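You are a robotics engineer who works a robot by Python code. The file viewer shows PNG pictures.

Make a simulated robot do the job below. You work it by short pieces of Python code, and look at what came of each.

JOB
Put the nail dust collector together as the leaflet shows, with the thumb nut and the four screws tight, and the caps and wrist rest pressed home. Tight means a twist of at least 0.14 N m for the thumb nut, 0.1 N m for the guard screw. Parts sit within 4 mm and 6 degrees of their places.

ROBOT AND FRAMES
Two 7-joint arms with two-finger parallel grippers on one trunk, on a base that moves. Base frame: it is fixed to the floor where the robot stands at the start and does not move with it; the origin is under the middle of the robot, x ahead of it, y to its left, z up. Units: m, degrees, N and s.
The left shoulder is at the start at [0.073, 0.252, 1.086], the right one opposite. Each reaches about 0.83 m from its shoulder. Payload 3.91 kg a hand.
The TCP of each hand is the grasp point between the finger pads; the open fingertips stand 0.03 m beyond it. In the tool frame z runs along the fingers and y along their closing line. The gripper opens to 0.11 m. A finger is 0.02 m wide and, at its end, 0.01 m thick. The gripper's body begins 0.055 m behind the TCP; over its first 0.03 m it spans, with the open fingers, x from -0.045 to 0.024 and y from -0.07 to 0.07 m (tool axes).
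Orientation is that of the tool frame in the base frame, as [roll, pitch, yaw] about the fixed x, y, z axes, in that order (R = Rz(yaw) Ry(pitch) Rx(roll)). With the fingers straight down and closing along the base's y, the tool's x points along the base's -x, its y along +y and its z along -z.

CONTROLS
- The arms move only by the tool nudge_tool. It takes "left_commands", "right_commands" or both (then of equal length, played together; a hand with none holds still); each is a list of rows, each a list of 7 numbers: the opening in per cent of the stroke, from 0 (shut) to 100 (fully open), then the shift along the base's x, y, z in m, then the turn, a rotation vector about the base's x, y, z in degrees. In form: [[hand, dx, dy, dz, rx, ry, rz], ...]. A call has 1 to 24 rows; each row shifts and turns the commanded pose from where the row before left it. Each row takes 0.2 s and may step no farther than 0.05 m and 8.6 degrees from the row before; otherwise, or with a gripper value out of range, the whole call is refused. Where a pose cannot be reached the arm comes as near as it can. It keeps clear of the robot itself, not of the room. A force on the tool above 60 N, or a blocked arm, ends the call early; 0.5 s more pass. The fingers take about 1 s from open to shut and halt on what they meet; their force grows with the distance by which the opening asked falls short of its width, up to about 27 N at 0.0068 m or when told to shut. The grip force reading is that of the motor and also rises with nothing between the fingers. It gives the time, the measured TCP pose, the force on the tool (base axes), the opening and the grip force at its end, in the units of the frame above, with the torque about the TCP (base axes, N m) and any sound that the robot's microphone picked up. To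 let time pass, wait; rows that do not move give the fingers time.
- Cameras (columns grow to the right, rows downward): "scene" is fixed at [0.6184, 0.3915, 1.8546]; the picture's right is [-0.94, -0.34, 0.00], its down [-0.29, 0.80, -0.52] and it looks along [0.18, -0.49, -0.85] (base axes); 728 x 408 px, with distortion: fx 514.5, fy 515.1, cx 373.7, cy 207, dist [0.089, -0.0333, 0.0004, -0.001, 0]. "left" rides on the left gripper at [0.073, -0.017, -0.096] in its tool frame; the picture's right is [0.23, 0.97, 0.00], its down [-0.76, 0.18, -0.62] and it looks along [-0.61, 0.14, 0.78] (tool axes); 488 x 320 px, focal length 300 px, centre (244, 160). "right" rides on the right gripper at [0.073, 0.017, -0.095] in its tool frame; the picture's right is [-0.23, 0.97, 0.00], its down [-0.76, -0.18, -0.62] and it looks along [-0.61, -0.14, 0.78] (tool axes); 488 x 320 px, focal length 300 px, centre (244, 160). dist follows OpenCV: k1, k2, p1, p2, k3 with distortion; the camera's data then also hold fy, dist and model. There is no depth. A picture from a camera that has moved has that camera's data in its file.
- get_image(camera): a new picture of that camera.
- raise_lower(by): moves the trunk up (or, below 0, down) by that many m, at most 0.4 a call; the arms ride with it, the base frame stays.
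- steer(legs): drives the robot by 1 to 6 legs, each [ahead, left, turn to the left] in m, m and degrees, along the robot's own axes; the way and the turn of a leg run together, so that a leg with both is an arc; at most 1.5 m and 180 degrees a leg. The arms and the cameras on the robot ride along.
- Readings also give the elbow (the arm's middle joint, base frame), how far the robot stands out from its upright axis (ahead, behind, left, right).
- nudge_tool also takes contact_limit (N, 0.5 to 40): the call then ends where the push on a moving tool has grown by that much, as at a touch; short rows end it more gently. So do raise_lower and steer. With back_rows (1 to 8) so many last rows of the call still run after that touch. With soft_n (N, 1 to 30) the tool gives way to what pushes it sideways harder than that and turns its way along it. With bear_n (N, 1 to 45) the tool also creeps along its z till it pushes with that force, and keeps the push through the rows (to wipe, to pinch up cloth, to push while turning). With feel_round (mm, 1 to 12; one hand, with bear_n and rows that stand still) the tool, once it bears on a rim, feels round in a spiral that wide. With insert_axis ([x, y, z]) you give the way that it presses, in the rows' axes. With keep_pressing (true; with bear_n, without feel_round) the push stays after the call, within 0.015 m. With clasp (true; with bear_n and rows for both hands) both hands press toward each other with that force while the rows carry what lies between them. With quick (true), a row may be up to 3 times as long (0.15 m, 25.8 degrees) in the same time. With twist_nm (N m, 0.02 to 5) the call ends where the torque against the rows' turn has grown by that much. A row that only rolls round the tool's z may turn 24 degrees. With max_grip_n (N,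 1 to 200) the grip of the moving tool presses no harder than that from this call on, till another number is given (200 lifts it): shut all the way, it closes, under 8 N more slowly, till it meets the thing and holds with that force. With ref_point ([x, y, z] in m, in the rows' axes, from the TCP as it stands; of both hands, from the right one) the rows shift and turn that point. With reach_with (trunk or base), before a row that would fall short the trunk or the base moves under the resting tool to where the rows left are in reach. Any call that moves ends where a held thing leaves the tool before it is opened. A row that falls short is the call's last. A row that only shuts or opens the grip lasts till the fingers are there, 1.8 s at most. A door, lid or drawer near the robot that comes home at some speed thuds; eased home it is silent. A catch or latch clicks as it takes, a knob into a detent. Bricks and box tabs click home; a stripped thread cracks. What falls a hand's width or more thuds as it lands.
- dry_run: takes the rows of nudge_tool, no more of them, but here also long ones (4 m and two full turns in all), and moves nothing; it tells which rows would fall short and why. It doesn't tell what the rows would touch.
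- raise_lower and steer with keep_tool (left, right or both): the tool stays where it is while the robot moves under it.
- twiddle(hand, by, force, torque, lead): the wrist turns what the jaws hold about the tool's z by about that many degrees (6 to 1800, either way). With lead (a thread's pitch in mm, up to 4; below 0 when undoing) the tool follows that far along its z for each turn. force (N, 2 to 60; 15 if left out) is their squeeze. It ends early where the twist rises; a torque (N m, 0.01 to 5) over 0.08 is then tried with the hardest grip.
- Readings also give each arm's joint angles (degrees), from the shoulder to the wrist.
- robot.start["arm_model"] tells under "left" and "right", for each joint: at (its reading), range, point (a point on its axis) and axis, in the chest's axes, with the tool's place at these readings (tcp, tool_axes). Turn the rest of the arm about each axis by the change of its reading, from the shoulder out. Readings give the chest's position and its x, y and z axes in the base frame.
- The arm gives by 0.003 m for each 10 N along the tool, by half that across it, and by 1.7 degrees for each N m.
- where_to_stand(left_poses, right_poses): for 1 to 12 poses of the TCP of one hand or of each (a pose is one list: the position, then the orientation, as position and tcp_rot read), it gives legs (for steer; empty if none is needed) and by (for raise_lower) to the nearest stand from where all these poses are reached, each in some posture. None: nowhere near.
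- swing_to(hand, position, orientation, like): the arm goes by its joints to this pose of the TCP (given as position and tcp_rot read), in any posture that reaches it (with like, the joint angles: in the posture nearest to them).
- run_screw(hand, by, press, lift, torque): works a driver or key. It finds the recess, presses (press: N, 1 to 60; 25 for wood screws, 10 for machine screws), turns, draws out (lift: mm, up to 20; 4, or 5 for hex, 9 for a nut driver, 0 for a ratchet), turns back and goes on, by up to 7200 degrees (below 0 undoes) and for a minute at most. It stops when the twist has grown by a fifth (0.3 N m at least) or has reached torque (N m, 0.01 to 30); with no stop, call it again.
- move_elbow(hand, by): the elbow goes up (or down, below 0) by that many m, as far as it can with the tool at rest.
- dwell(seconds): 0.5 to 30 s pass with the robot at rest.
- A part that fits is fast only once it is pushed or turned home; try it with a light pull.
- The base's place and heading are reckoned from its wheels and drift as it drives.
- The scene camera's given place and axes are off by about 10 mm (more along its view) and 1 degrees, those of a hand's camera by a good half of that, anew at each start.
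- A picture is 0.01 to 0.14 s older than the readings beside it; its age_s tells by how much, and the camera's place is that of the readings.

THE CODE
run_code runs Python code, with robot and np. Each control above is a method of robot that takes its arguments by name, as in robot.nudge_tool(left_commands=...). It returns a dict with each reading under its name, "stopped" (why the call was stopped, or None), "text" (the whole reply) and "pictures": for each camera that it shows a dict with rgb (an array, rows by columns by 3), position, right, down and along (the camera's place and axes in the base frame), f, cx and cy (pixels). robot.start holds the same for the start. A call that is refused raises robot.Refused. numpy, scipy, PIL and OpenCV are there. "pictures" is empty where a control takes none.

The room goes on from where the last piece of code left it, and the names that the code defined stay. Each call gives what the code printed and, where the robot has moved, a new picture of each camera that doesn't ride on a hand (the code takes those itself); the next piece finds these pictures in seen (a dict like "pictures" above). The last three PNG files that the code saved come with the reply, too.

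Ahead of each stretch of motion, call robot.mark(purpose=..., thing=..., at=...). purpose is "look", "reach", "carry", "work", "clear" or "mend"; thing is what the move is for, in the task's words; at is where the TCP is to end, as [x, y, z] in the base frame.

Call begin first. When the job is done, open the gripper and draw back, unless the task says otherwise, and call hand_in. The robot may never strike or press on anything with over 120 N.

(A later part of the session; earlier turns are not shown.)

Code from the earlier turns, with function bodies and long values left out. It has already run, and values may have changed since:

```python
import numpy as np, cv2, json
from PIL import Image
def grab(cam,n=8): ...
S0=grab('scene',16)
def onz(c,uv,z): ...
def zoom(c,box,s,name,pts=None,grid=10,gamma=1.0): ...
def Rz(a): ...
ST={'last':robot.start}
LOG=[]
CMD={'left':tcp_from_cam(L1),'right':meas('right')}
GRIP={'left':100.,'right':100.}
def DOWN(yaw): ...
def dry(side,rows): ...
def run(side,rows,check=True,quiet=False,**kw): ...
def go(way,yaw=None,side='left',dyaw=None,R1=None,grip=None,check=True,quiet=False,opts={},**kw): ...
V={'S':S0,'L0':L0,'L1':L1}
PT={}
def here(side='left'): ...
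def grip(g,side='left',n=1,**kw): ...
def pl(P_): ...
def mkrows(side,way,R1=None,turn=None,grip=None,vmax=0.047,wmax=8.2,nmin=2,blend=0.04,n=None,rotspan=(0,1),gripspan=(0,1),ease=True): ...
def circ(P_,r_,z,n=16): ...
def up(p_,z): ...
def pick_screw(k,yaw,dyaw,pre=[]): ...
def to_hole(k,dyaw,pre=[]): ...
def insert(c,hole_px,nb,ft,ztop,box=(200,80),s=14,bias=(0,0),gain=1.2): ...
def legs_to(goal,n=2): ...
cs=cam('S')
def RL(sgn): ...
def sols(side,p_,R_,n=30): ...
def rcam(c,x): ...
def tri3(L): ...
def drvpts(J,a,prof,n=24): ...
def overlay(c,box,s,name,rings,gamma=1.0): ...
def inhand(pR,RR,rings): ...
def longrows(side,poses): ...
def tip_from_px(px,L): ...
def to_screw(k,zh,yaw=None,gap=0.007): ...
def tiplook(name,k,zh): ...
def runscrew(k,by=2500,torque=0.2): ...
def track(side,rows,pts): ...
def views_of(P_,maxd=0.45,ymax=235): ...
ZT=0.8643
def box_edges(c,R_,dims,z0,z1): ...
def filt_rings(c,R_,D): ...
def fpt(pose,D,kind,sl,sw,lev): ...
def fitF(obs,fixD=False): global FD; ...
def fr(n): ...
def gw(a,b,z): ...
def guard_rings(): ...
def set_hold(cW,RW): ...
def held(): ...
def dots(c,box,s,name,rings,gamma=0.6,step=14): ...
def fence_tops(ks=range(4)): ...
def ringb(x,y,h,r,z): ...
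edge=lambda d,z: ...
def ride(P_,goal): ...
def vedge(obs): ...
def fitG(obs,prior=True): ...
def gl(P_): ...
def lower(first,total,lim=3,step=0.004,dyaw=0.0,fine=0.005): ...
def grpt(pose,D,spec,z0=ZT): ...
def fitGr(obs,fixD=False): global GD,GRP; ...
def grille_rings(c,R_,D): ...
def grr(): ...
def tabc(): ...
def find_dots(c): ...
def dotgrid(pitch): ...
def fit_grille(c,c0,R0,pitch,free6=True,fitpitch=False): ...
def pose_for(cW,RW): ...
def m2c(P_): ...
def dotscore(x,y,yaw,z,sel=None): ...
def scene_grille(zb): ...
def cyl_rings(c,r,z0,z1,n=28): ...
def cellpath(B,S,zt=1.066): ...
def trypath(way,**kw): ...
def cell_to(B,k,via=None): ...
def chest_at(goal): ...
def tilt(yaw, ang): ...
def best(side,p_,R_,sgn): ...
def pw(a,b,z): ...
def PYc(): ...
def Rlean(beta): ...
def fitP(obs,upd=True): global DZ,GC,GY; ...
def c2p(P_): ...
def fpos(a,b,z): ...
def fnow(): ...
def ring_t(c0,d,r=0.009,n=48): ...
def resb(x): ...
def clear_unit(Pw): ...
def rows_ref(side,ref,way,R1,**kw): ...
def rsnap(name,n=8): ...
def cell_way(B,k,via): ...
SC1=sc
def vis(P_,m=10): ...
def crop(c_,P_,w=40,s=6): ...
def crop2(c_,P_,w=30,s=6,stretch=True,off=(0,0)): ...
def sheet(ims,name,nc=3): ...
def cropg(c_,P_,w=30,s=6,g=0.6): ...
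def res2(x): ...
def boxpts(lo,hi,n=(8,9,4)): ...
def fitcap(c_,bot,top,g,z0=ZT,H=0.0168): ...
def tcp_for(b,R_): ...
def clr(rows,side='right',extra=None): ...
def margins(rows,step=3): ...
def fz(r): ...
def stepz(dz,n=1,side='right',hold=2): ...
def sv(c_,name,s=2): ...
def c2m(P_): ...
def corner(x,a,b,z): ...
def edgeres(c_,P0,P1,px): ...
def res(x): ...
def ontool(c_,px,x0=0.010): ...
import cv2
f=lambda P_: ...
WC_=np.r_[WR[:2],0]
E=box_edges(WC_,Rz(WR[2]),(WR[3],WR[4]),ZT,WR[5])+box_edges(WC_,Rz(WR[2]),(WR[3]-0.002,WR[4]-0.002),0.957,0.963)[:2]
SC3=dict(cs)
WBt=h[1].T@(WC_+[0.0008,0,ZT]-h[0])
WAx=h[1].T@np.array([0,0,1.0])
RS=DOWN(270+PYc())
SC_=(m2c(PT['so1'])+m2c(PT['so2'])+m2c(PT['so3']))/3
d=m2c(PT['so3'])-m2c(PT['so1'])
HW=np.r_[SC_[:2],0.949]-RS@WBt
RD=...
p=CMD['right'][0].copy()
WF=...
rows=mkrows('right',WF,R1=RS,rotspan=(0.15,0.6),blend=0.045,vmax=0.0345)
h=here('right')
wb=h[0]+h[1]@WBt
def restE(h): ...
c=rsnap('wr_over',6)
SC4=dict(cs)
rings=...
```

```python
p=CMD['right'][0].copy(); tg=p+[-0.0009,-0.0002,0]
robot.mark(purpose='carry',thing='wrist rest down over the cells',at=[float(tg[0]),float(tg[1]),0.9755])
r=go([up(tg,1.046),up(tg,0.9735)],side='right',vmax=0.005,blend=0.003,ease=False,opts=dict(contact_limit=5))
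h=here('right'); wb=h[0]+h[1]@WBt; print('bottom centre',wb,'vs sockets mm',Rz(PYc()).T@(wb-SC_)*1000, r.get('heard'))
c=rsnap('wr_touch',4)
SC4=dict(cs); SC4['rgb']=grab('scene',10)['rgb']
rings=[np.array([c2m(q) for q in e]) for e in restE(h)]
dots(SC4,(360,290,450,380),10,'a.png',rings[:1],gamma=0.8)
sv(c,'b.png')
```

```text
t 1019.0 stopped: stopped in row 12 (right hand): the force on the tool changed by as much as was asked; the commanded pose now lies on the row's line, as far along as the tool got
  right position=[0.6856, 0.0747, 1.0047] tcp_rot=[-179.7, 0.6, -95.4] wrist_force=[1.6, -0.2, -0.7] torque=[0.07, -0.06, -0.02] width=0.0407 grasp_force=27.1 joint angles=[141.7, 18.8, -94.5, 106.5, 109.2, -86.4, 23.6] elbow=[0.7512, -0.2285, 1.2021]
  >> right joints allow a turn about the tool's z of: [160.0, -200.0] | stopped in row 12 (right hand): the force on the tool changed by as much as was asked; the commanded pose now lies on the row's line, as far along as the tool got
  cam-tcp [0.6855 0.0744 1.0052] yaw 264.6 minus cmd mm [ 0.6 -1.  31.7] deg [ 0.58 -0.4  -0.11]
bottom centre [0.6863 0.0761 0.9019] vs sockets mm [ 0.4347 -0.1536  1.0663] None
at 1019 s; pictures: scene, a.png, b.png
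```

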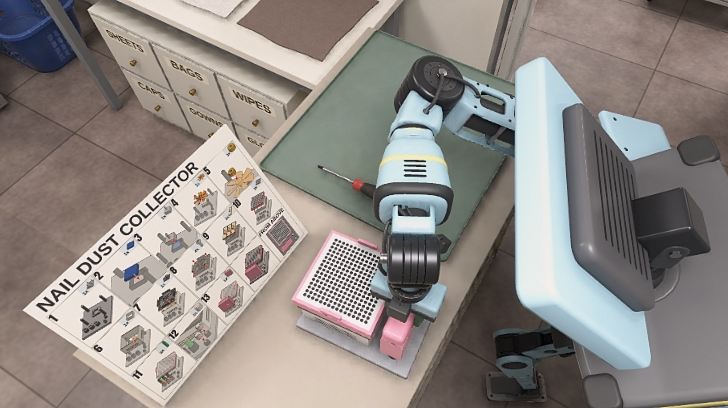

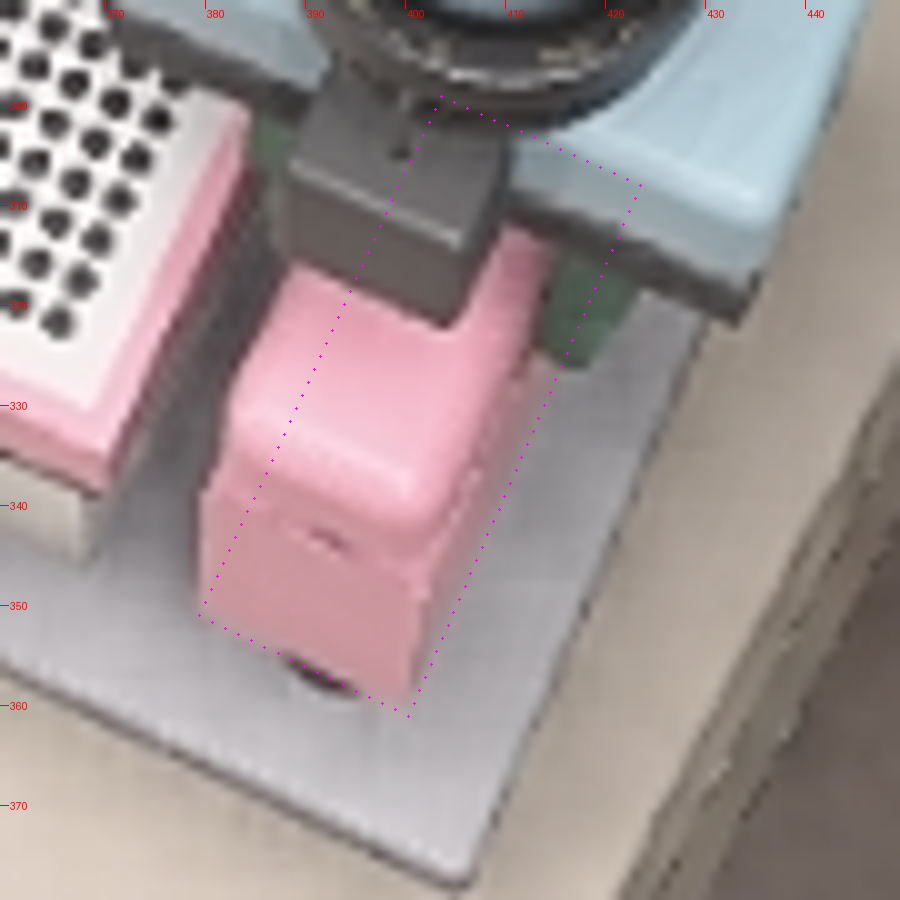

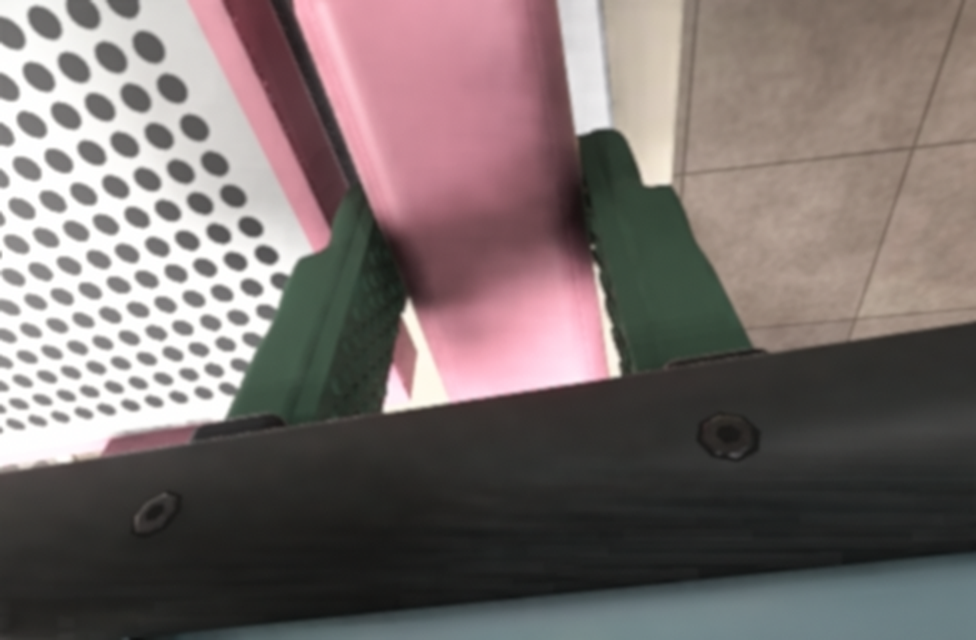

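```python
RS=DOWN(270-5.45)
bt=np.r_[SC_[:2],0]+Rz(PYc())@np.array([0.0,0.0015,0])
T_=bt-RS@WBt
CMD['right']=here('right')
robot.mark(purpose='carry',thing='wrist rest down over the sockets',at=[float(T_[0]),float(T_[1]),0.9755])
r=go([T_+[0,0,0.9035]],side='right',R1=RS,vmax=0.002,nmin=3)
h=here('right'); wb=h[0]+h[1]@WBt; print('vs sockets mm',Rz(PYc()).T@(wb-SC_)*1000)
```

```text
t 1019.6 stopped: None
  right position=[0.686, 0.0773, 1.0073] tcp_rot=[179.6, -0.3, -95.5] wrist_force=[-0.3, 1.2, 0.6] torque=[-0.01, 0.02, 0.01] width=0.0407 grasp_force=26.9 joint angles=[141.5, 17.9, -94.4, 104.7, 110.2, -87.3, 22.8] elbow=[0.752, -0.2212, 1.2016]
  >> right joints allow a turn about the tool's z of: [160.0, -200.0]
  cam-tcp [0.6859 0.0778 1.0068] yaw 264.6 minus cmd mm [-0.1  0.6  0. ] deg [-0.33  0.42  0.01]
vs sockets mm [-0.8151  1.4653  2.6955]
at 1020 s; pictures: scene
```

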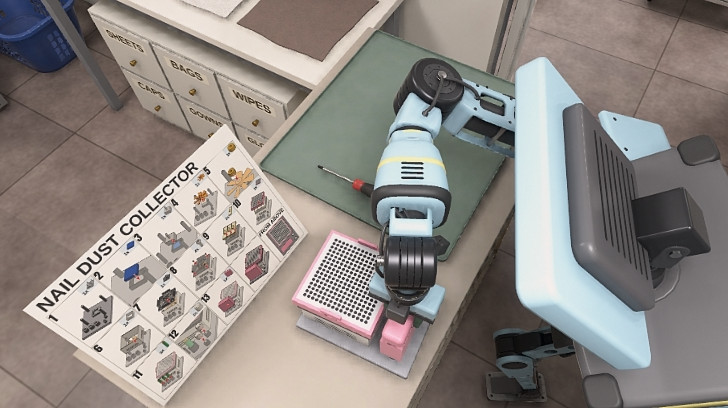

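```python
p=CMD['right'][0].copy(); tg=p+[0.0004,0,0]
r=go([up(tg,0.9735)],side='right',vmax=0.004,ease=False,opts=dict(contact_limit=5))
h=here('right'); wb=h[0]+h[1]@WBt; print('bottom centre',wb,'vs sockets mm',Rz(PYc()).T@(wb-SC_)*1000, r.get('heard'))
c=rsnap('wr_touch2',4)
SC4=dict(cs); SC4['rgb']=grab('scene',10)['rgb']
rings=[np.array([c2m(q) for q in e]) for e in restE(h)]
dots(SC4,(360,290,450,380),10,'a.png',rings[:1],gamma=0.8)
sv(c,'b.png')
```

```text
t 1022.1 stopped: stopped in row 9 (right hand): the force on the tool changed by as much as was asked; the commanded pose now lies on the row's line, as far along as the tool got
  right position=[0.6848, 0.0792, 0.9776] tcp_rot=[179.9, 0.1, -95.3] wrist_force=[-2.1, 2.3, -1.5] torque=[0.14, -0.2, -0.05] width=0.0407 grasp_force=26.9 joint angles=[138.8, 18.0, -96.0, 106.6, 106.6, -85.0, 24.2] elbow=[0.7593, -0.2205, 1.1851]
  >> right joints allow a turn about the tool's z of: [160.0, -200.0] | heard: snap | stopped in row 9 (right hand): the force on the tool changed by as much as was asked; the commanded pose now lies on the row's line, as far along as the tool got
  cam-tcp [0.6848 0.079  0.978 ] yaw 264.7 minus cmd mm [-1.5  1.8  4.5] deg [-0.01  0.1   0.12]
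bottom centre [0.6847 0.0796 0.8747] vs sockets mm [ -1.4836   3.1471 -26.126 ] snap
at 1022 s; pictures: scene, a.png, b.png
```

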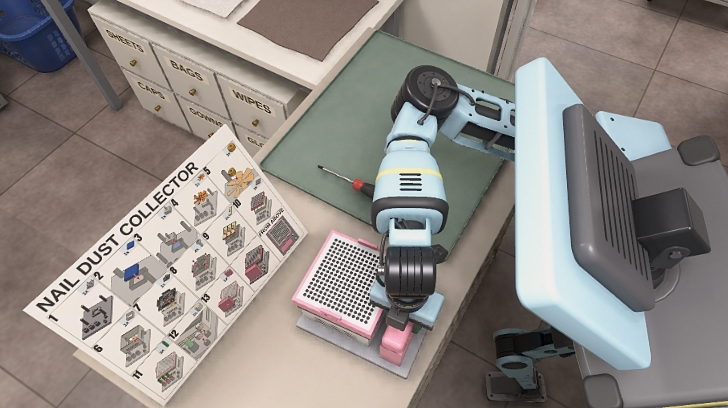

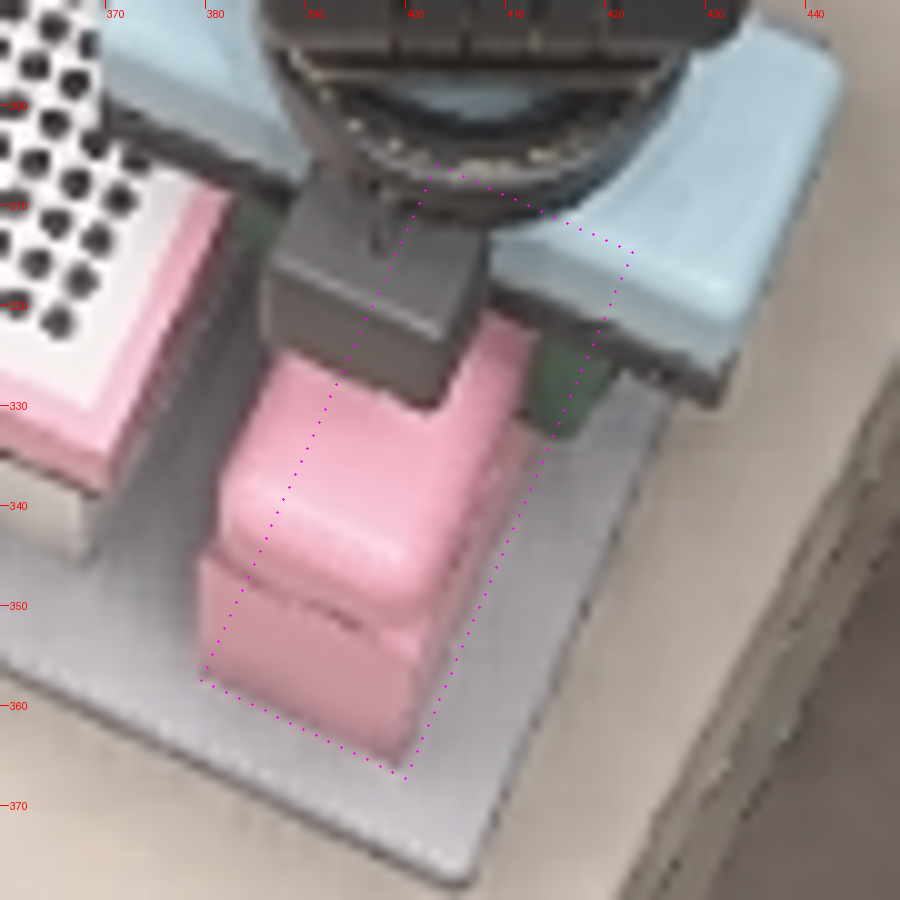

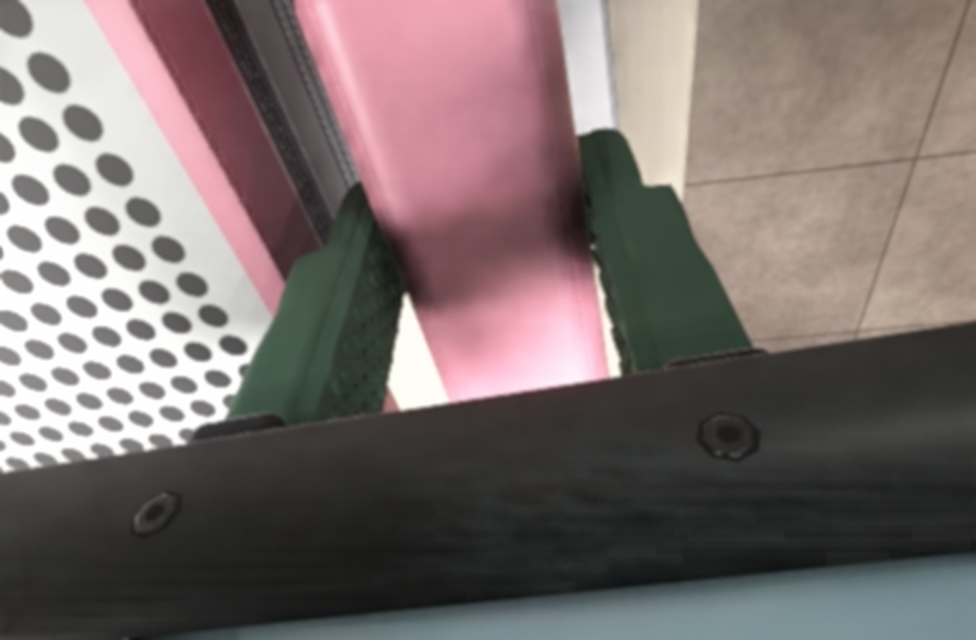

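```python
robot.mark(purpose='work',thing='press the wrist rest home',at=[float(x) for x in CMD['right'][0]+[0,0,-0.001]])
r=run('right',[[0.0,0,0,0,0,0,0]]*8,check=False,bear_n=25,insert_axis=[0,0,-1])
print(r.get('right_mean force'),r.get('heard'))
h=here('right'); wb=h[0]+h[1]@WBt; print('bottom centre',wb,'vs sockets mm',Rz(PYc()).T@(wb-SC_)*1000)
c=rsnap('wr_press',4); sv(c,'b.png')
SC5=dict(cs); SC5['rgb']=grab('scene',10)['rgb']
dots(SC5,(360,290,450,380),10,'a.png',[np.array([c2m(q) for q in restE(h)[0]])],gamma=0.8)
```

```text
t 1023.8 stopped: None
  right position=[0.6848, 0.0792, 0.9776] tcp_rot=[179.9, 0.0, -95.4] wrist_force=[-0.6, -1.1, 22.7] torque=[-0.16, 0.0, 0.01] width=0.0407 grasp_force=27.3 joint angles=[138.5, 17.9, -95.8, 106.3, 106.5, -85.2, 24.0] elbow=[0.7598, -0.2215, 1.1832]
  >> right joints allow a turn about the tool's z of: [170.0, -200.0]
  cam-tcp [0.6846 0.0789 0.9779] yaw 264.6 minus cmd mm [-0.2 -0.1 -0.1] deg [-0.03  0.01 -0.03]
[-0.56, 0.66, 19.78] None
bottom centre [0.6845 0.0794 0.8746] vs sockets mm [ -1.695    2.9371 -26.1919]
at 1024 s; pictures: scene, b.png, a.png
```

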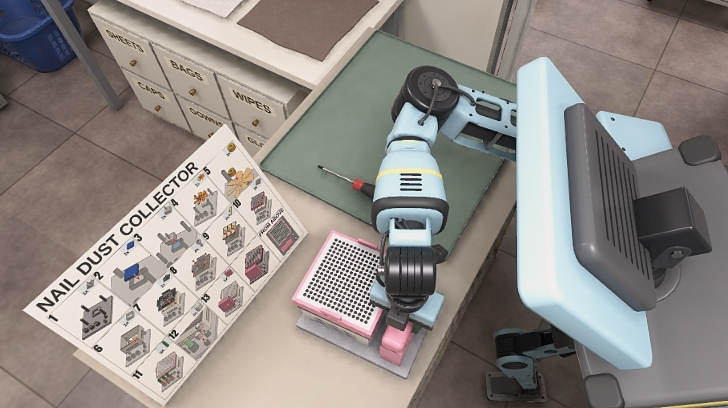

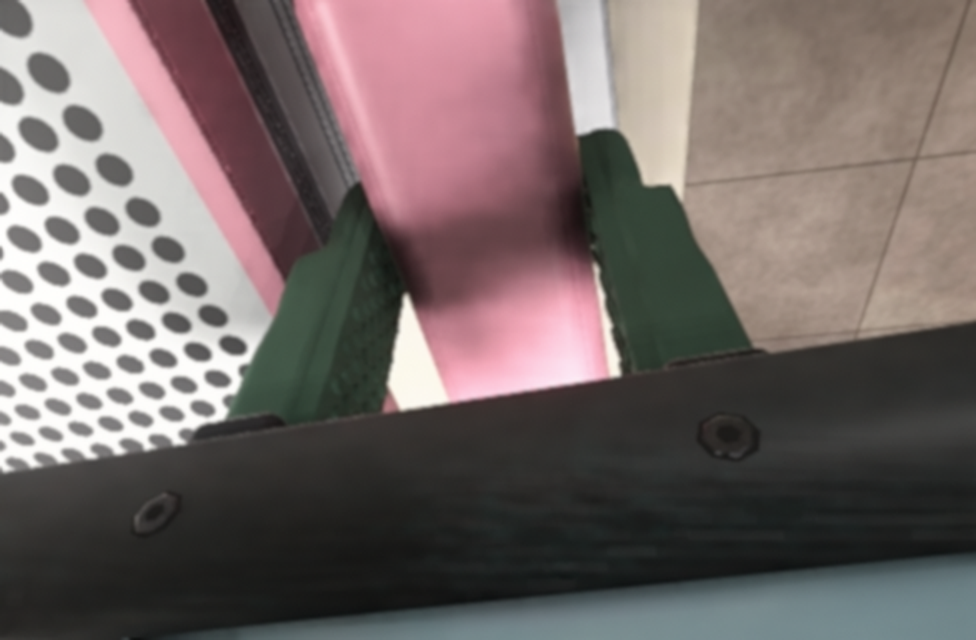

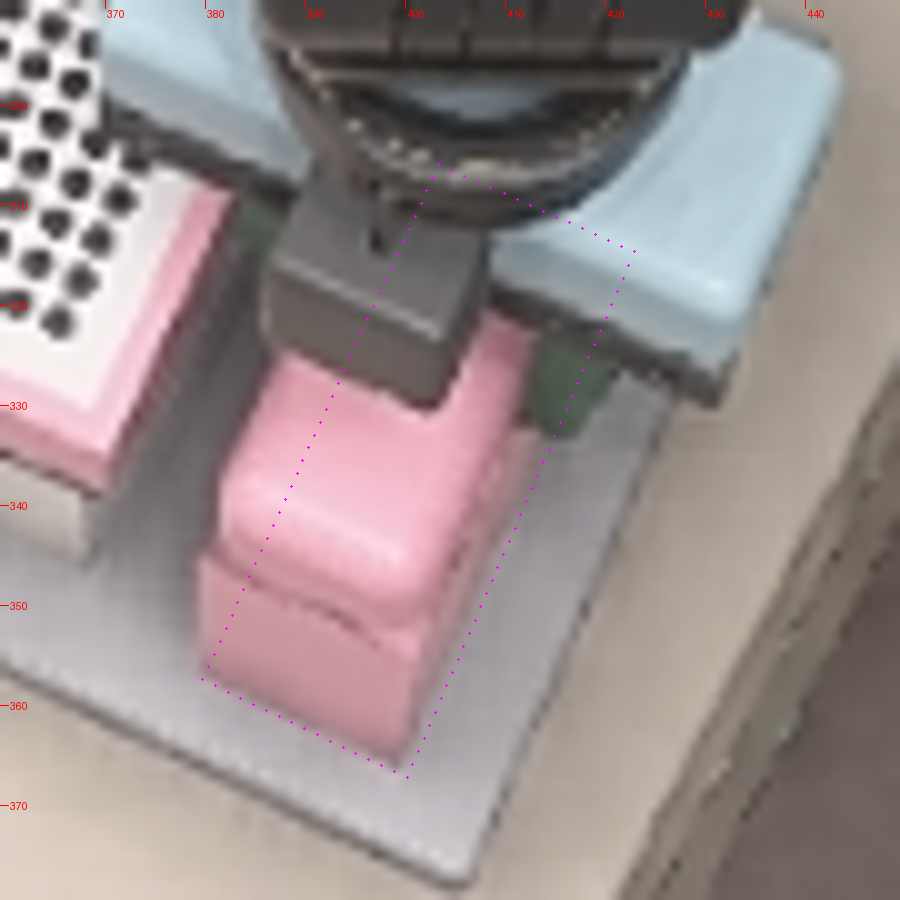

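```python
robot.mark(purpose='work',thing='ease off and pull lightly on the wrist rest',at=[float(x) for x in CMD['right'][0]+[0,0,0.001]])
r=stepz(0.0068,4)
for i in range(4):
    f=fz(r)[2]
    if f<-2.6 or r.get('heard'): break
    r=stepz(min(0.0025,max(0.0007,(f+3.3)/3200)))
c=rsnap('wr_pull',4); sv(c,'b.png')
```

```text
dz 6.8 F [-0.4   0.56 10.4 ] [-0.7, 0.6, 10.7] pos [0.6848, 0.0792, 0.9776] None None
dz 2.5 F [-1.37  1.42  5.57] [-1.7, 1.2, 6.1] pos [0.6848, 0.0792, 0.9776] None None
dz 2.5 F [-1.55  2.56 -0.13] [-0.8, 2.4, -0.8] pos [0.6848, 0.0792, 0.9776] None None
dz 1.0 F [-1.79  2.57 -2.78] [-1.3, 2.6, -2.7] pos [0.6848, 0.0792, 0.9776] None None
at 1027 s; pictures: scene, b.png
```

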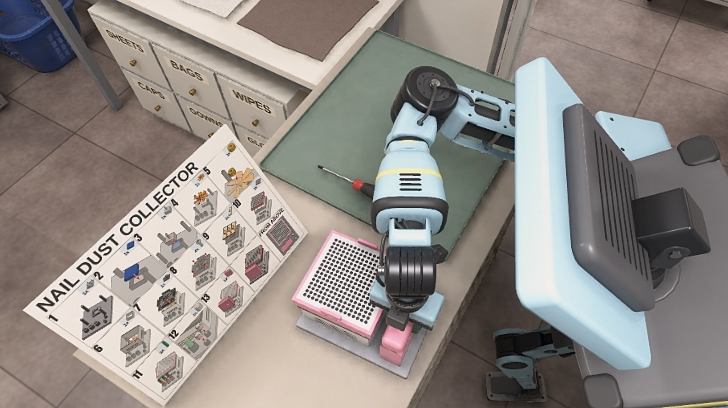

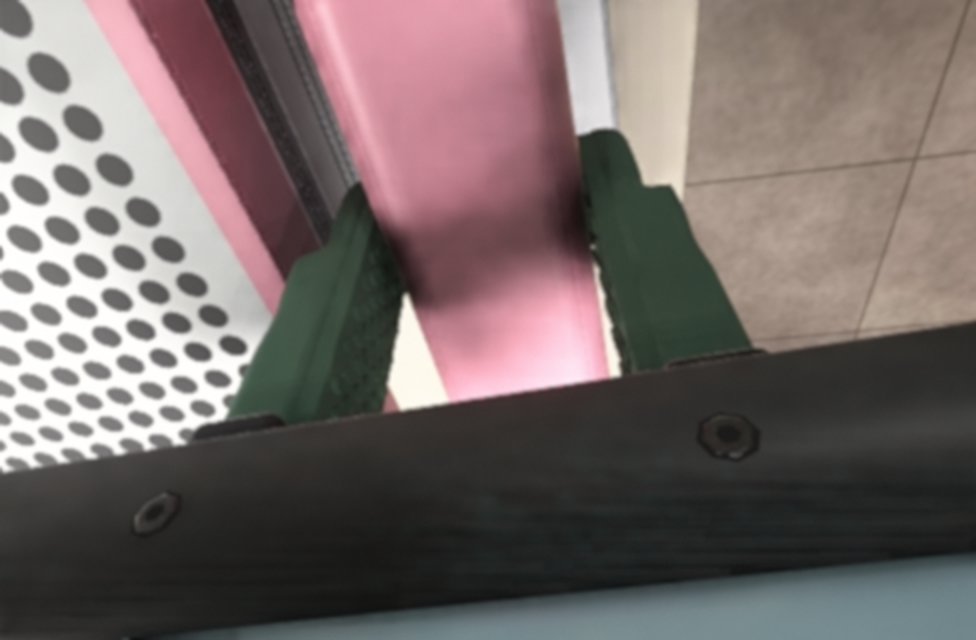

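```python
tp,tR=c['tcp']
for px in ((65,0),(105,62),(146,125)):
    P_=onz(c,px,0.9805); print(px,(tR.T@(P_-tp)*1000).round(1),c2p(P_).round(4))
zoom(c,(40,0,220,160),6,'a.png',grid=10,gamma=0.7)
p=here('right')[0]; CMD['right']=here('right')
g0=GRIP['right']; GRIP['right']=41.5
WG=[p+[-0.001,0,0.055],p+[-0.012,-0.03,0.085],(0.68,-0.10,1.075),(0.74,-0.24,1.06)]
rows=mkrows('right',WG,grip=80,gripspan=(0.3,0.9),blend=0.03,vmax=0.035); print(len(rows),dry('right',rows)); margins(rows,3)
GRIP['right']=g0
```

```text
(65, 0) [ 55.9 -36.6  -2.6] [-0.0826 -0.0319  0.9805]
(105, 62) [ 37.8 -34.8  -2.7] [-0.0844 -0.0139  0.9805]
(146, 125) [ 13.7 -32.3  -2.7] [-0.0868  0.0103  0.9805]
15 every row is in reach
0 [0.685 0.079 0.985] 265 [([142, 18, -98, 106, 110, -84, 23], [0.75, -0.22, 1.2], 28)]
3 [0.674 0.045 1.06 ] 265 [([151, 23, -94, 108, 119, -89, 21], [0.73, -0.26, 1.24], 19)]
6 [ 0.678 -0.057  1.072] 265 [([166, 39, -106, 122, 126, -85, 14], [0.7, -0.36, 1.27], 4)]
9 [ 0.704 -0.156  1.069] 265 [([131, 57, -65, 128, 117, -112, 15], [0.73, -0.44, 1.13], 3)]
12 [ 0.736 -0.23   1.061] 265 [([137, 72, -74, 127, 114, -111, -2], [0.67, -0.51, 1.13], 4)]
14 [ 0.74 -0.24  1.06] 265 [([157, 74, -96, 126, 115, -106, -7], [0.65, -0.52, 1.15], 9)]
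at 1027 s; pictures: scene, a.png
```

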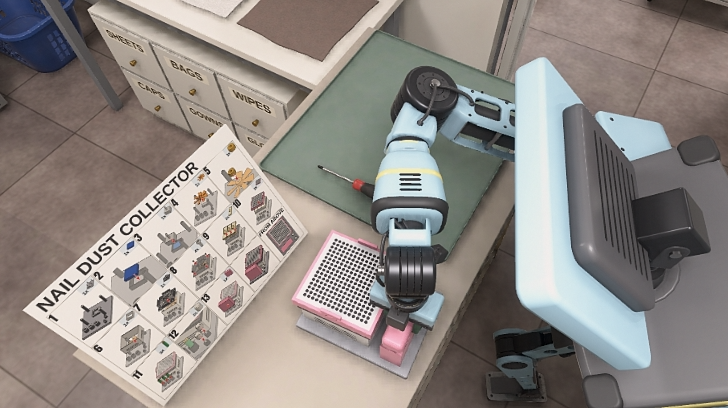

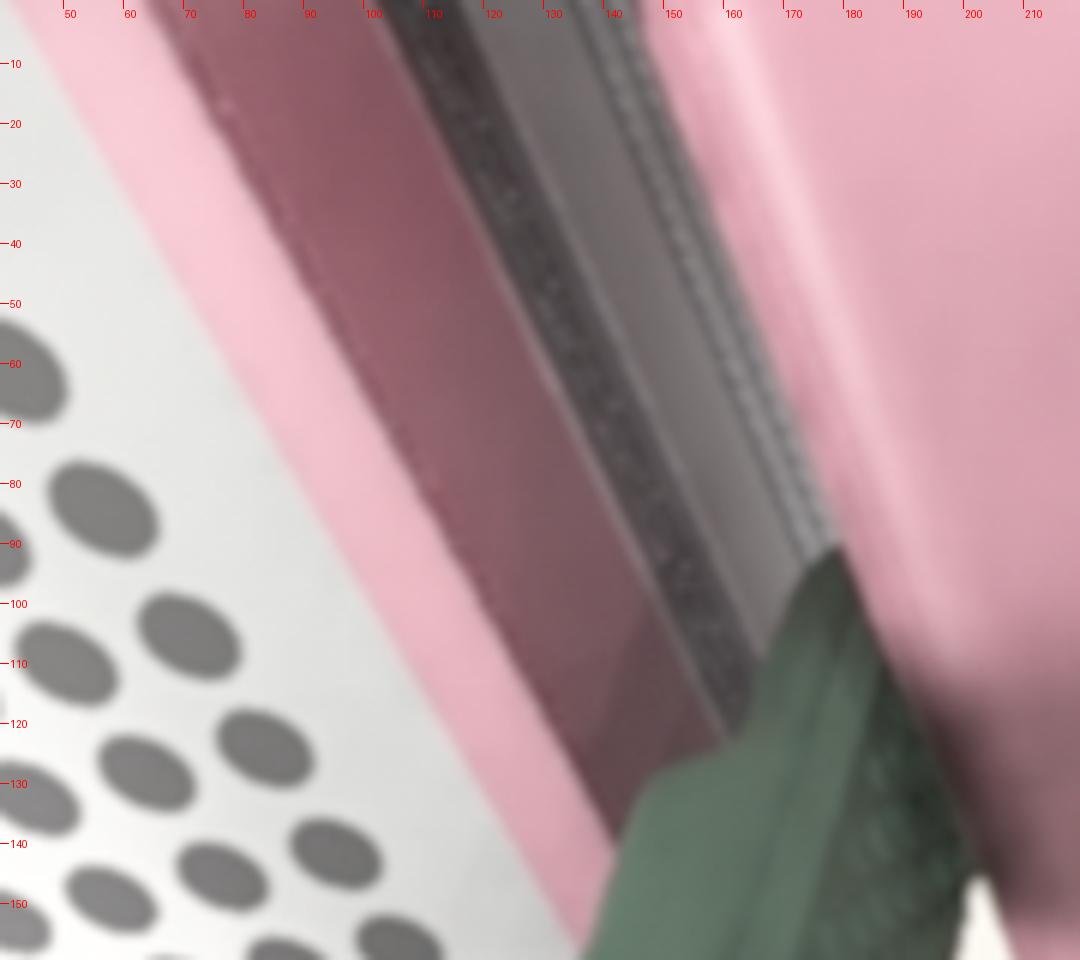

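```python
for px in ((63,0),(91,50),(119.5,100),(142,140)):
    P_=onz(c,px,0.9805); print(px,(tR.T@(P_-tp)*1000).round(1),c2p(P_).round(4))
for px in ((103,0),(131,60),(159,120)):
    P_=onz(c,px,0.959); print(px,(tR.T@(P_-tp)*1000).round(1),c2p(P_).round(4))
print(ontool(c,(147,129.5))*1000,ontool(c,(141,142))*1000)
```

```text
(63, 0) [ 56.  -37.1  -2.7] [-0.0821 -0.0321  0.9805]
(91, 50) [ 42.1 -37.   -2.7] [-0.0821 -0.0182  0.9805]
(119.5, 100) [ 24.9 -36.8  -2.7] [-0.0824 -0.0009  0.9805]
(142, 140) [  7.9 -36.6  -2.7] [-0.0825  0.016   0.9805]
(103, 0) [ 51.4 -36.6  18.8] [-0.0827 -0.0275  0.959 ]
(131, 60) [ 30.4 -36.8  18.8] [-0.0824 -0.0065  0.959 ]
(159, 120) [  3.2 -37.2  18.8] [-0.082   0.0208  0.959 ]
[ 10.     -34.5425   0.5365] [ 10.     -34.6151  -7.3589]
at 1027 s; pictures: none, as the robot has not moved
```

```python
robot.mark(purpose='clear',thing='wrist rest',at=[float(x) for x in WG[-1]])
gq=40.3
rows=[[0.0,-0.0007,0.0004,-0.0005,0,0,0],[0.0,0,0,0,0,0,0],[gq,-0.0005,0.0003,0,0,0,0],[gq,0,0,0,0,0,0],[gq,0,0,0,0,0,0]]
r=run('right',rows,check=False); print(r.get('heard'),r.get('right_mean force'))
c=rsnap('wr_open',4); zoom(c,(100,40,340,180),4,'a.png',grid=20,gamma=0.7)
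```

```text
t 1028.4 stopped: None
  right position=[0.6851, 0.0785, 0.9785] tcp_rot=[179.9, -0.3, -95.5] wrist_force=[-0.6, 0.3, -0.1] torque=[-0.04, 0.01, 0.0] width=0.0443 grasp_force=0.0 joint angles=[138.4, 17.9, -95.5, 106.5, 106.5, -85.6, 24.4] elbow=[0.7594, -0.2217, 1.1825]
  >> right joints allow a turn about the tool's z of: [160.0, -200.0]
  cam-tcp [0.685  0.0778 0.9782] yaw 264.5 minus cmd mm [ 1.5 -1.6  0.8] deg [-0.32  0.03 -0.1 ]
None [0.22, -0.11, -0.18]
at 1028 s; pictures: scene, a.png
```

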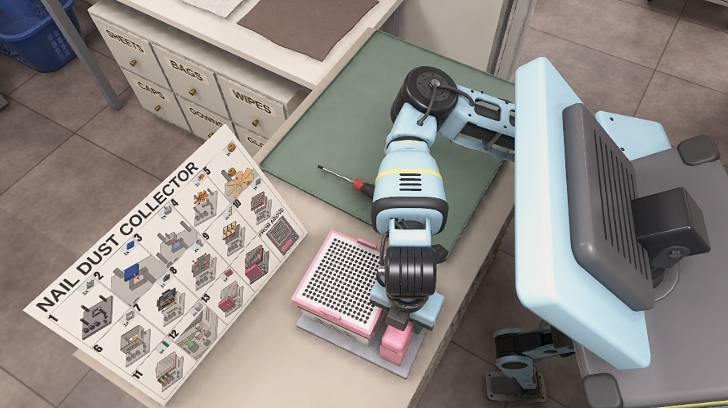

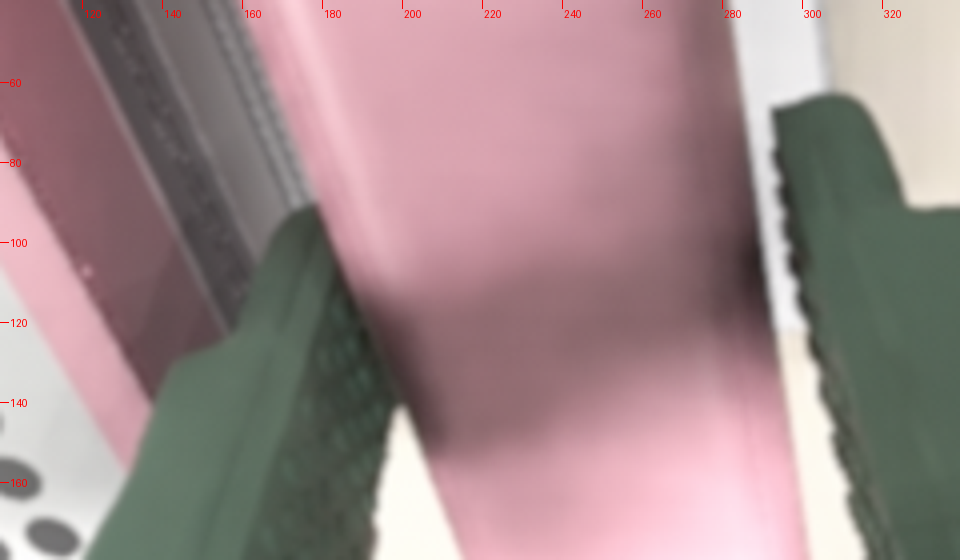

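```python
p=CMD['right'][0].copy()
r=go([p+[0,0,0.036]],side='right',vmax=0.006,ease=False,opts=dict(contact_limit=3))
print(r.get('heard'))
if not r['stopped']:
    WG=[p+[-0.002,-0.002,0.066],(0.68,-0.05,1.055),(0.72,-0.17,1.045),(0.76,-0.24,1.04)]
    r=go(WG,side='right',grip=80,gripspan=(0.15,0.8),blend=0.03,vmax=0.04); print(r.get('heard'))
SC6=dict(cs); SC6['rgb']=grab('scene',12)['rgb']
zoom(SC6,(280,220,460,390),6,'a.png',grid=20,gamma=0.8)
c=rsnap('final_r',4); sv(c,'b.png')
```

```text
t 1030.2 stopped: None
  right position=[0.6841, 0.0787, 1.0149] tcp_rot=[179.9, -0.2, -95.5] wrist_force=[0.7, 0.8, 0.2] torque=[0.01, 0.0, -0.02] width=0.0443 grasp_force=0.0 joint angles=[141.0, 17.6, -92.3, 104.4, 109.9, -89.2, 23.4] elbow=[0.7527, -0.221, 1.1987]
  >> right joints allow a turn about the tool's z of: [160.0, -200.0]
  cam-tcp [0.6835 0.0785 1.0145] yaw 264.6 minus cmd mm [ 0.1 -0.9  1.1] deg [-0.22  0.06 -0.06]
None
t 1033.1 stopped: None
  right position=[0.7609, -0.2419, 1.0402] tcp_rot=[179.8, -0.4, -95.4] wrist_force=[-0.1, -0.2, 0.2] torque=[-0.02, 0.04, 0.02] width=0.0884 grasp_force=0.1 joint angles=[143.5, 74.0, -87.4, 124.5, 109.8, -106.7, -9.3] elbow=[0.6601, -0.5153, 1.1348]
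  >> right joints allow a turn about the tool's z of: [180.0, -160.0]
  cam-tcp [ 0.7606 -0.2423  1.0408] yaw 264.7 minus cmd mm [ 0.6 -2.3  0.8] deg [-0.35  0.16  0.03]
None
at 1033 s; pictures: scene, a.png, b.png
```

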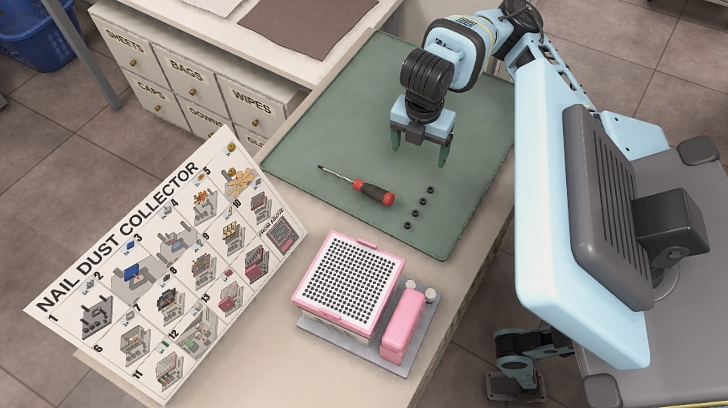

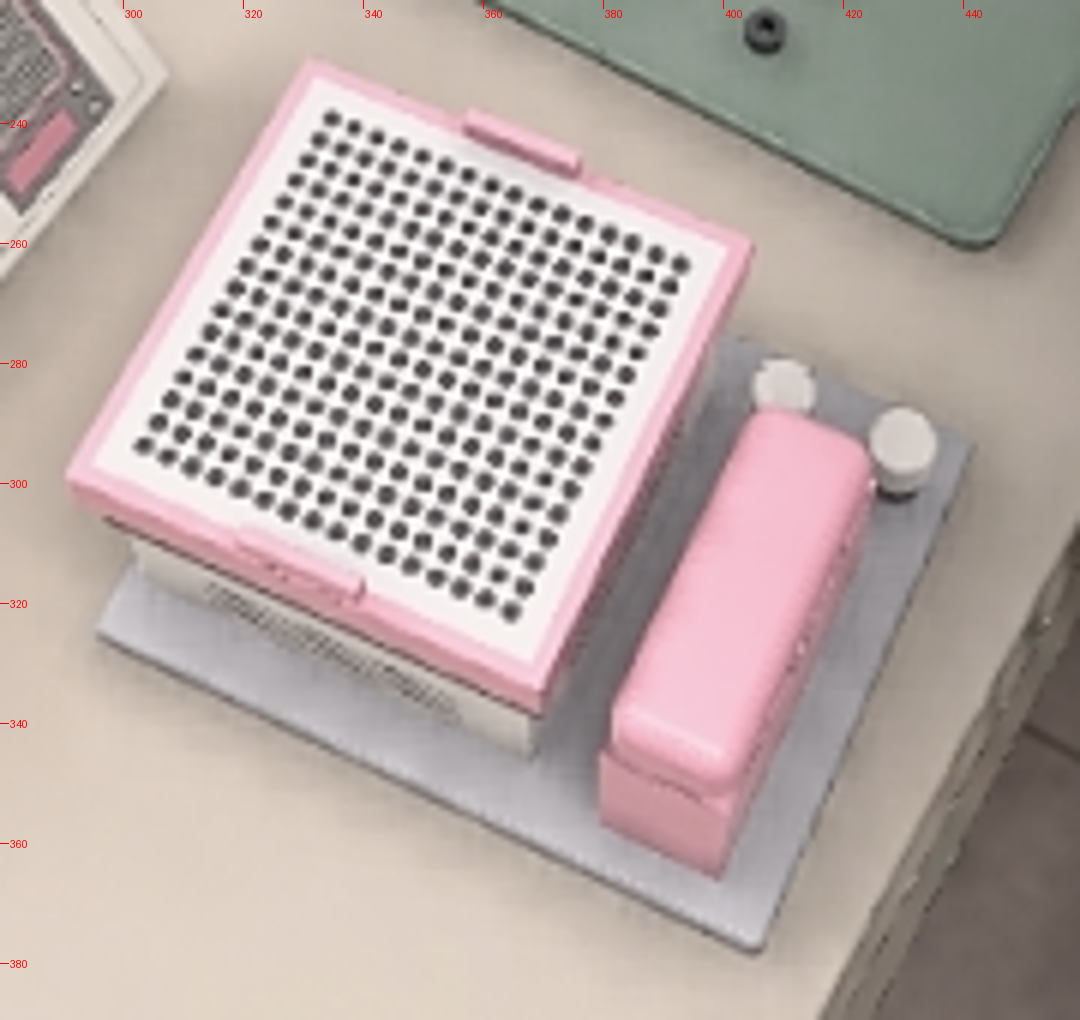

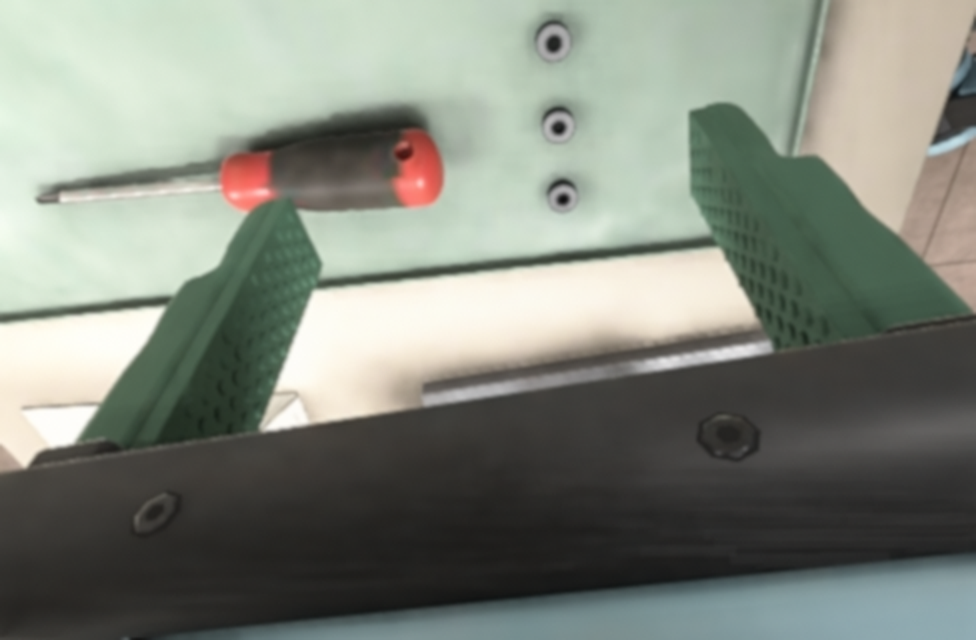

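```python
def shift(A,B,box):
    a=A['rgb'][box[1]:box[3],box[0]:box[2]].mean(2).astype(np.float32); b=B['rgb'][box[1]:box[3],box[0]:box[2]].mean(2).astype(np.float32)
    M=np.eye(2,3,dtype=np.float32)
    cc,M=cv2.findTransformECC(a,b,M,cv2.MOTION_TRANSLATION,(3,200,1e-6),None,1); return M[:,2].round(2),round(cc,3)
for nm,box in (('grille',(300,235,380,320)),('plate corner',(292,315,320,335)),('cap outer',(426,285,438,300))):
    print(nm,shift(SC3,SC6,box))
print('grille vs S13',shift(V['S13'],SC6,(300,235,380,320)) if False else '', 'vs SC1',shift(SC1,SC6,(300,235,380,320)))
for nm,px in (('FR',(331.5,228.8)),('NR',(405,260)),('NL',(370.3,333.3)),('FL',(290,298.5))):
    print(nm,pl(onz(SC6,px,0.9805)).round(4))
for nm,px in (('plate FL',(295.3,324.7)),('plate NL',(406,377.7)),('plate NR',(442.2,293.5))):
    print(nm,pl(onz(SC6,px,0.872)).round(4))
print({k:pl(PT[k]).round(4) for k in ('gNR','gNL','gFL','gFR','pNR','pNL','pFR','pFL','cNR','cNL','cFL','cFR','kNR','kNL','kFR','kFL','hFR','hFL','hNL')})
zoom(SC6,(285,222,415,345),8,'a.png',grid=10,gamma=1.0)
```

```text
grille (array([-0.7 , -0.33], dtype=float32), 0.944)
plate corner (array([ 0.01, -0.03], dtype=float32), 0.997)
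cap outer (array([ 0.1 , -0.21], dtype=float32), 0.955)
grille vs S13  vs SC1 (array([-0.78, -0.32], dtype=float32), 0.947)
FR [ 0.0774 -0.0762  0.9805]
NR [-0.0775 -0.0753  0.9805]
NL [-0.0784  0.0768  0.9805]
FL [0.0781 0.0805 0.9805]
plate FL [0.0772 0.0919 0.872 ]
plate NL [-0.1571  0.092   0.872 ]
plate NR [-0.1584 -0.0892  0.872 ]
{'gNR': array([ 0.153 , -0.6675,  0.8725]), 'gNL': array([ 0.1701, -0.5538,  0.8727]), 'gFL': array([ 0.284 , -0.5707,  0.8724]), 'gFR': array([ 0.266 , -0.6841,  0.8726]), 'pNR': array([-0.0574, -0.0575,  0.9393]), 'pNL': array([-0.057 ,  0.0573,  0.9392]), 'pFR': array([ 0.0573, -0.0578,  0.9394]), 'pFL': array([0.0574, 0.0581, 0.9393]), 'cNR': array([-0.1569, -0.0908,  0.8715]), 'cNL': array([-0.1572,  0.0907,  0.8714]), 'cFL': array([0.0767, 0.0908, 0.8715]), 'cFR': array([ 0.0769, -0.0903,  0.8715]), 'kNR': array([-0.025 , -0.0247,  0.8879]), 'kNL': array([-0.0252,  0.0248,  0.8878]), 'kFR': array([ 0.0244, -0.0247,  0.888 ]), 'kFL': array([0.0243, 0.0245, 0.8879]), 'hFR': array([-0.0139, -0.535 ,  0.9296]), 'hFL': array([-0.0009, -0.3966,  0.9298]), 'hNL': array([-0.139 , -0.3834,  0.9297])}
at 1033 s; pictures: a.png
```

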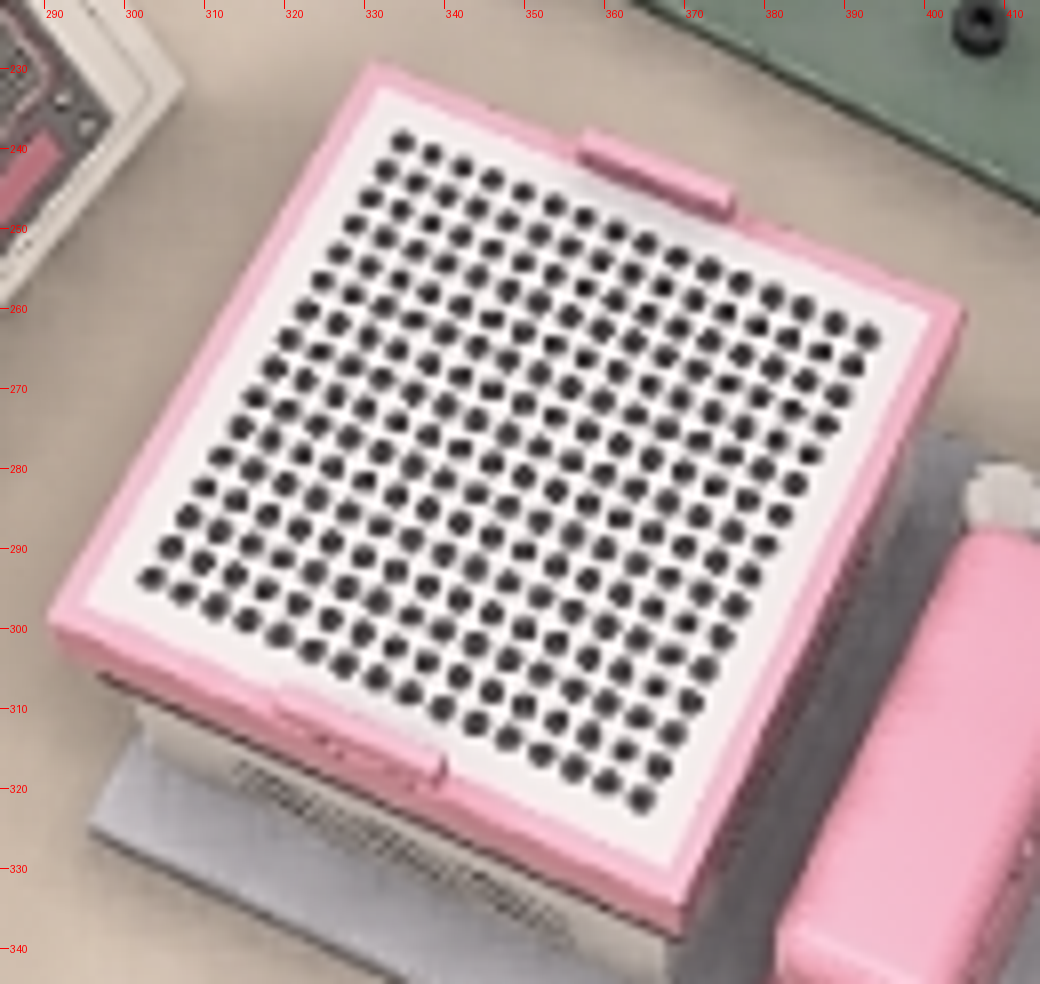

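```python
def dotc(S):
    g=S['rgb'].mean(2); 
    up_=cv2.resize(g[222:345,285:415].astype(np.float32),None,fx=6,fy=6,interpolation=cv2.INTER_CUBIC)
    from scipy import ndimage as ni
    m=np.zeros_like(up_,np.uint8); poly=((np.array([(333.5,234.5),(398,261.5),(367.5,327),(297.5,295.5)])-[285,222]+.5)*6).astype(np.int32); cv2.fillPoly(m,[poly],1)
    w=np.clip(160-up_,0,None)*m; lab,n=ni.label(w>0); cs_=np.array(ni.center_of_mass(w,lab,range(1,n+1)))[:,::-1]
    px=(cs_+.5)/6-.5+[285,222]; return np.array([pl(onz(S,q,0.9805)) for q in px])
for nm,S in (('before',SC3),('now',SC6)):
    D=dotc(S); ctr=D.mean(0)
    # affine fit to the grid
    pit=(np.ptp(D[:,0]))/15; ij=np.round((D[:,:2]-ctr[:2])/0.00835+7.5)-7.5
    A=np.linalg.lstsq(np.c_[ij,np.ones(len(ij))],D[:,:2],rcond=None)[0]
    print(nm,len(D),'centre mm',(ctr[:2]*1000).round(2),'axes',(A[:2]*1000).round(3).tolist(),'yaw',np.degrees(np.arctan2(A[0,1]-A[1,0],A[0,0]+A[1,1])).round(2))
zoom(SC6,(370,280,450,380),10,'a.png',grid=10,gamma=0.9)
for nm,px,z in (('rest +x+y bottom',(379.3,356.5),0.8725),('rest -x+y bottom',(399.5,366.2),0.8725)):
    print(nm,pl(onz(SC6,px,z)).round(4))
for nm,px in (('cap inner top',(410.0,284.2)),('cap outer top',(429.9,292.9))): print(nm,pl(onz(SC6,px,0.907)).round(4))
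```

```text
before 254 centre mm [-1.15  2.12] axes [[8.074, 0.034], [-0.025, 8.074]] yaw 0.21
now 256 centre mm [0.2  1.86] axes [[8.074, 0.04], [-0.036, 8.072]] yaw 0.27
rest +x+y bottom [-0.0967  0.0783  0.8725]
rest -x+y bottom [-0.1381  0.0784  0.8725]
cap inner top [-0.0962 -0.0655  0.907 ]
cap outer top [-0.1382 -0.0653  0.907 ]
at 1033 s; pictures: a.png
```

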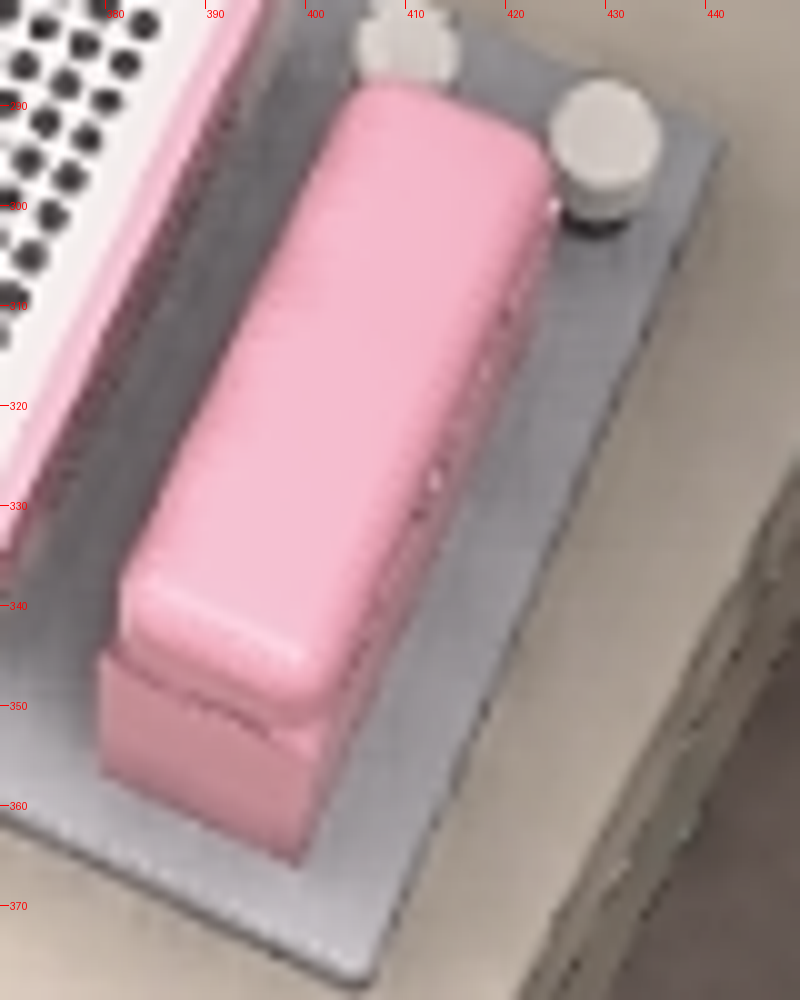

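```python
A=np.clip(S0['rgb'],0,255).astype(np.uint8); B=np.clip(SC6['rgb'],0,255).astype(np.uint8)
M=Image.new('RGB',(728,816)); M.paste(Image.fromarray(A),(0,0)); M.paste(Image.fromarray(B),(0,408)); M.resize((1092,1224),Image.LANCZOS).save('a.png')
for nm,box in (('leaflet',(60,170,280,390)),('tray corner',(415,235,465,268)),('driver',(350,178,398,208)),('plate corner',(395,365,420,385))):
    try: print(nm,shift(dict(rgb=A.astype(np.float32)),SC6,box))
    except Exception as e: print(nm,'n/a')
print([ (l['time_s'],l['heard']) for l in LOG if l.get('heard')])
print(ST['last']['left_width'],ST['last']['right_width'])
```

```text
leaflet (array([ 0.01, -0.  ], dtype=float32), 0.999)
tray corner (array([2.32, 1.08], dtype=float32), 0.76)
driver (array([-0.4 , -0.19], dtype=float32), 0.706)
plate corner (array([-0.33,  0.  ], dtype=float32), 0.818)
[(971.1, 'snap'), (972.8, 'pop'), (977.8, 'snap'), (1000.3, 'snap'), (1022.1, 'snap')]
0.0296 0.0884
at 1033 s; pictures: a.png
```

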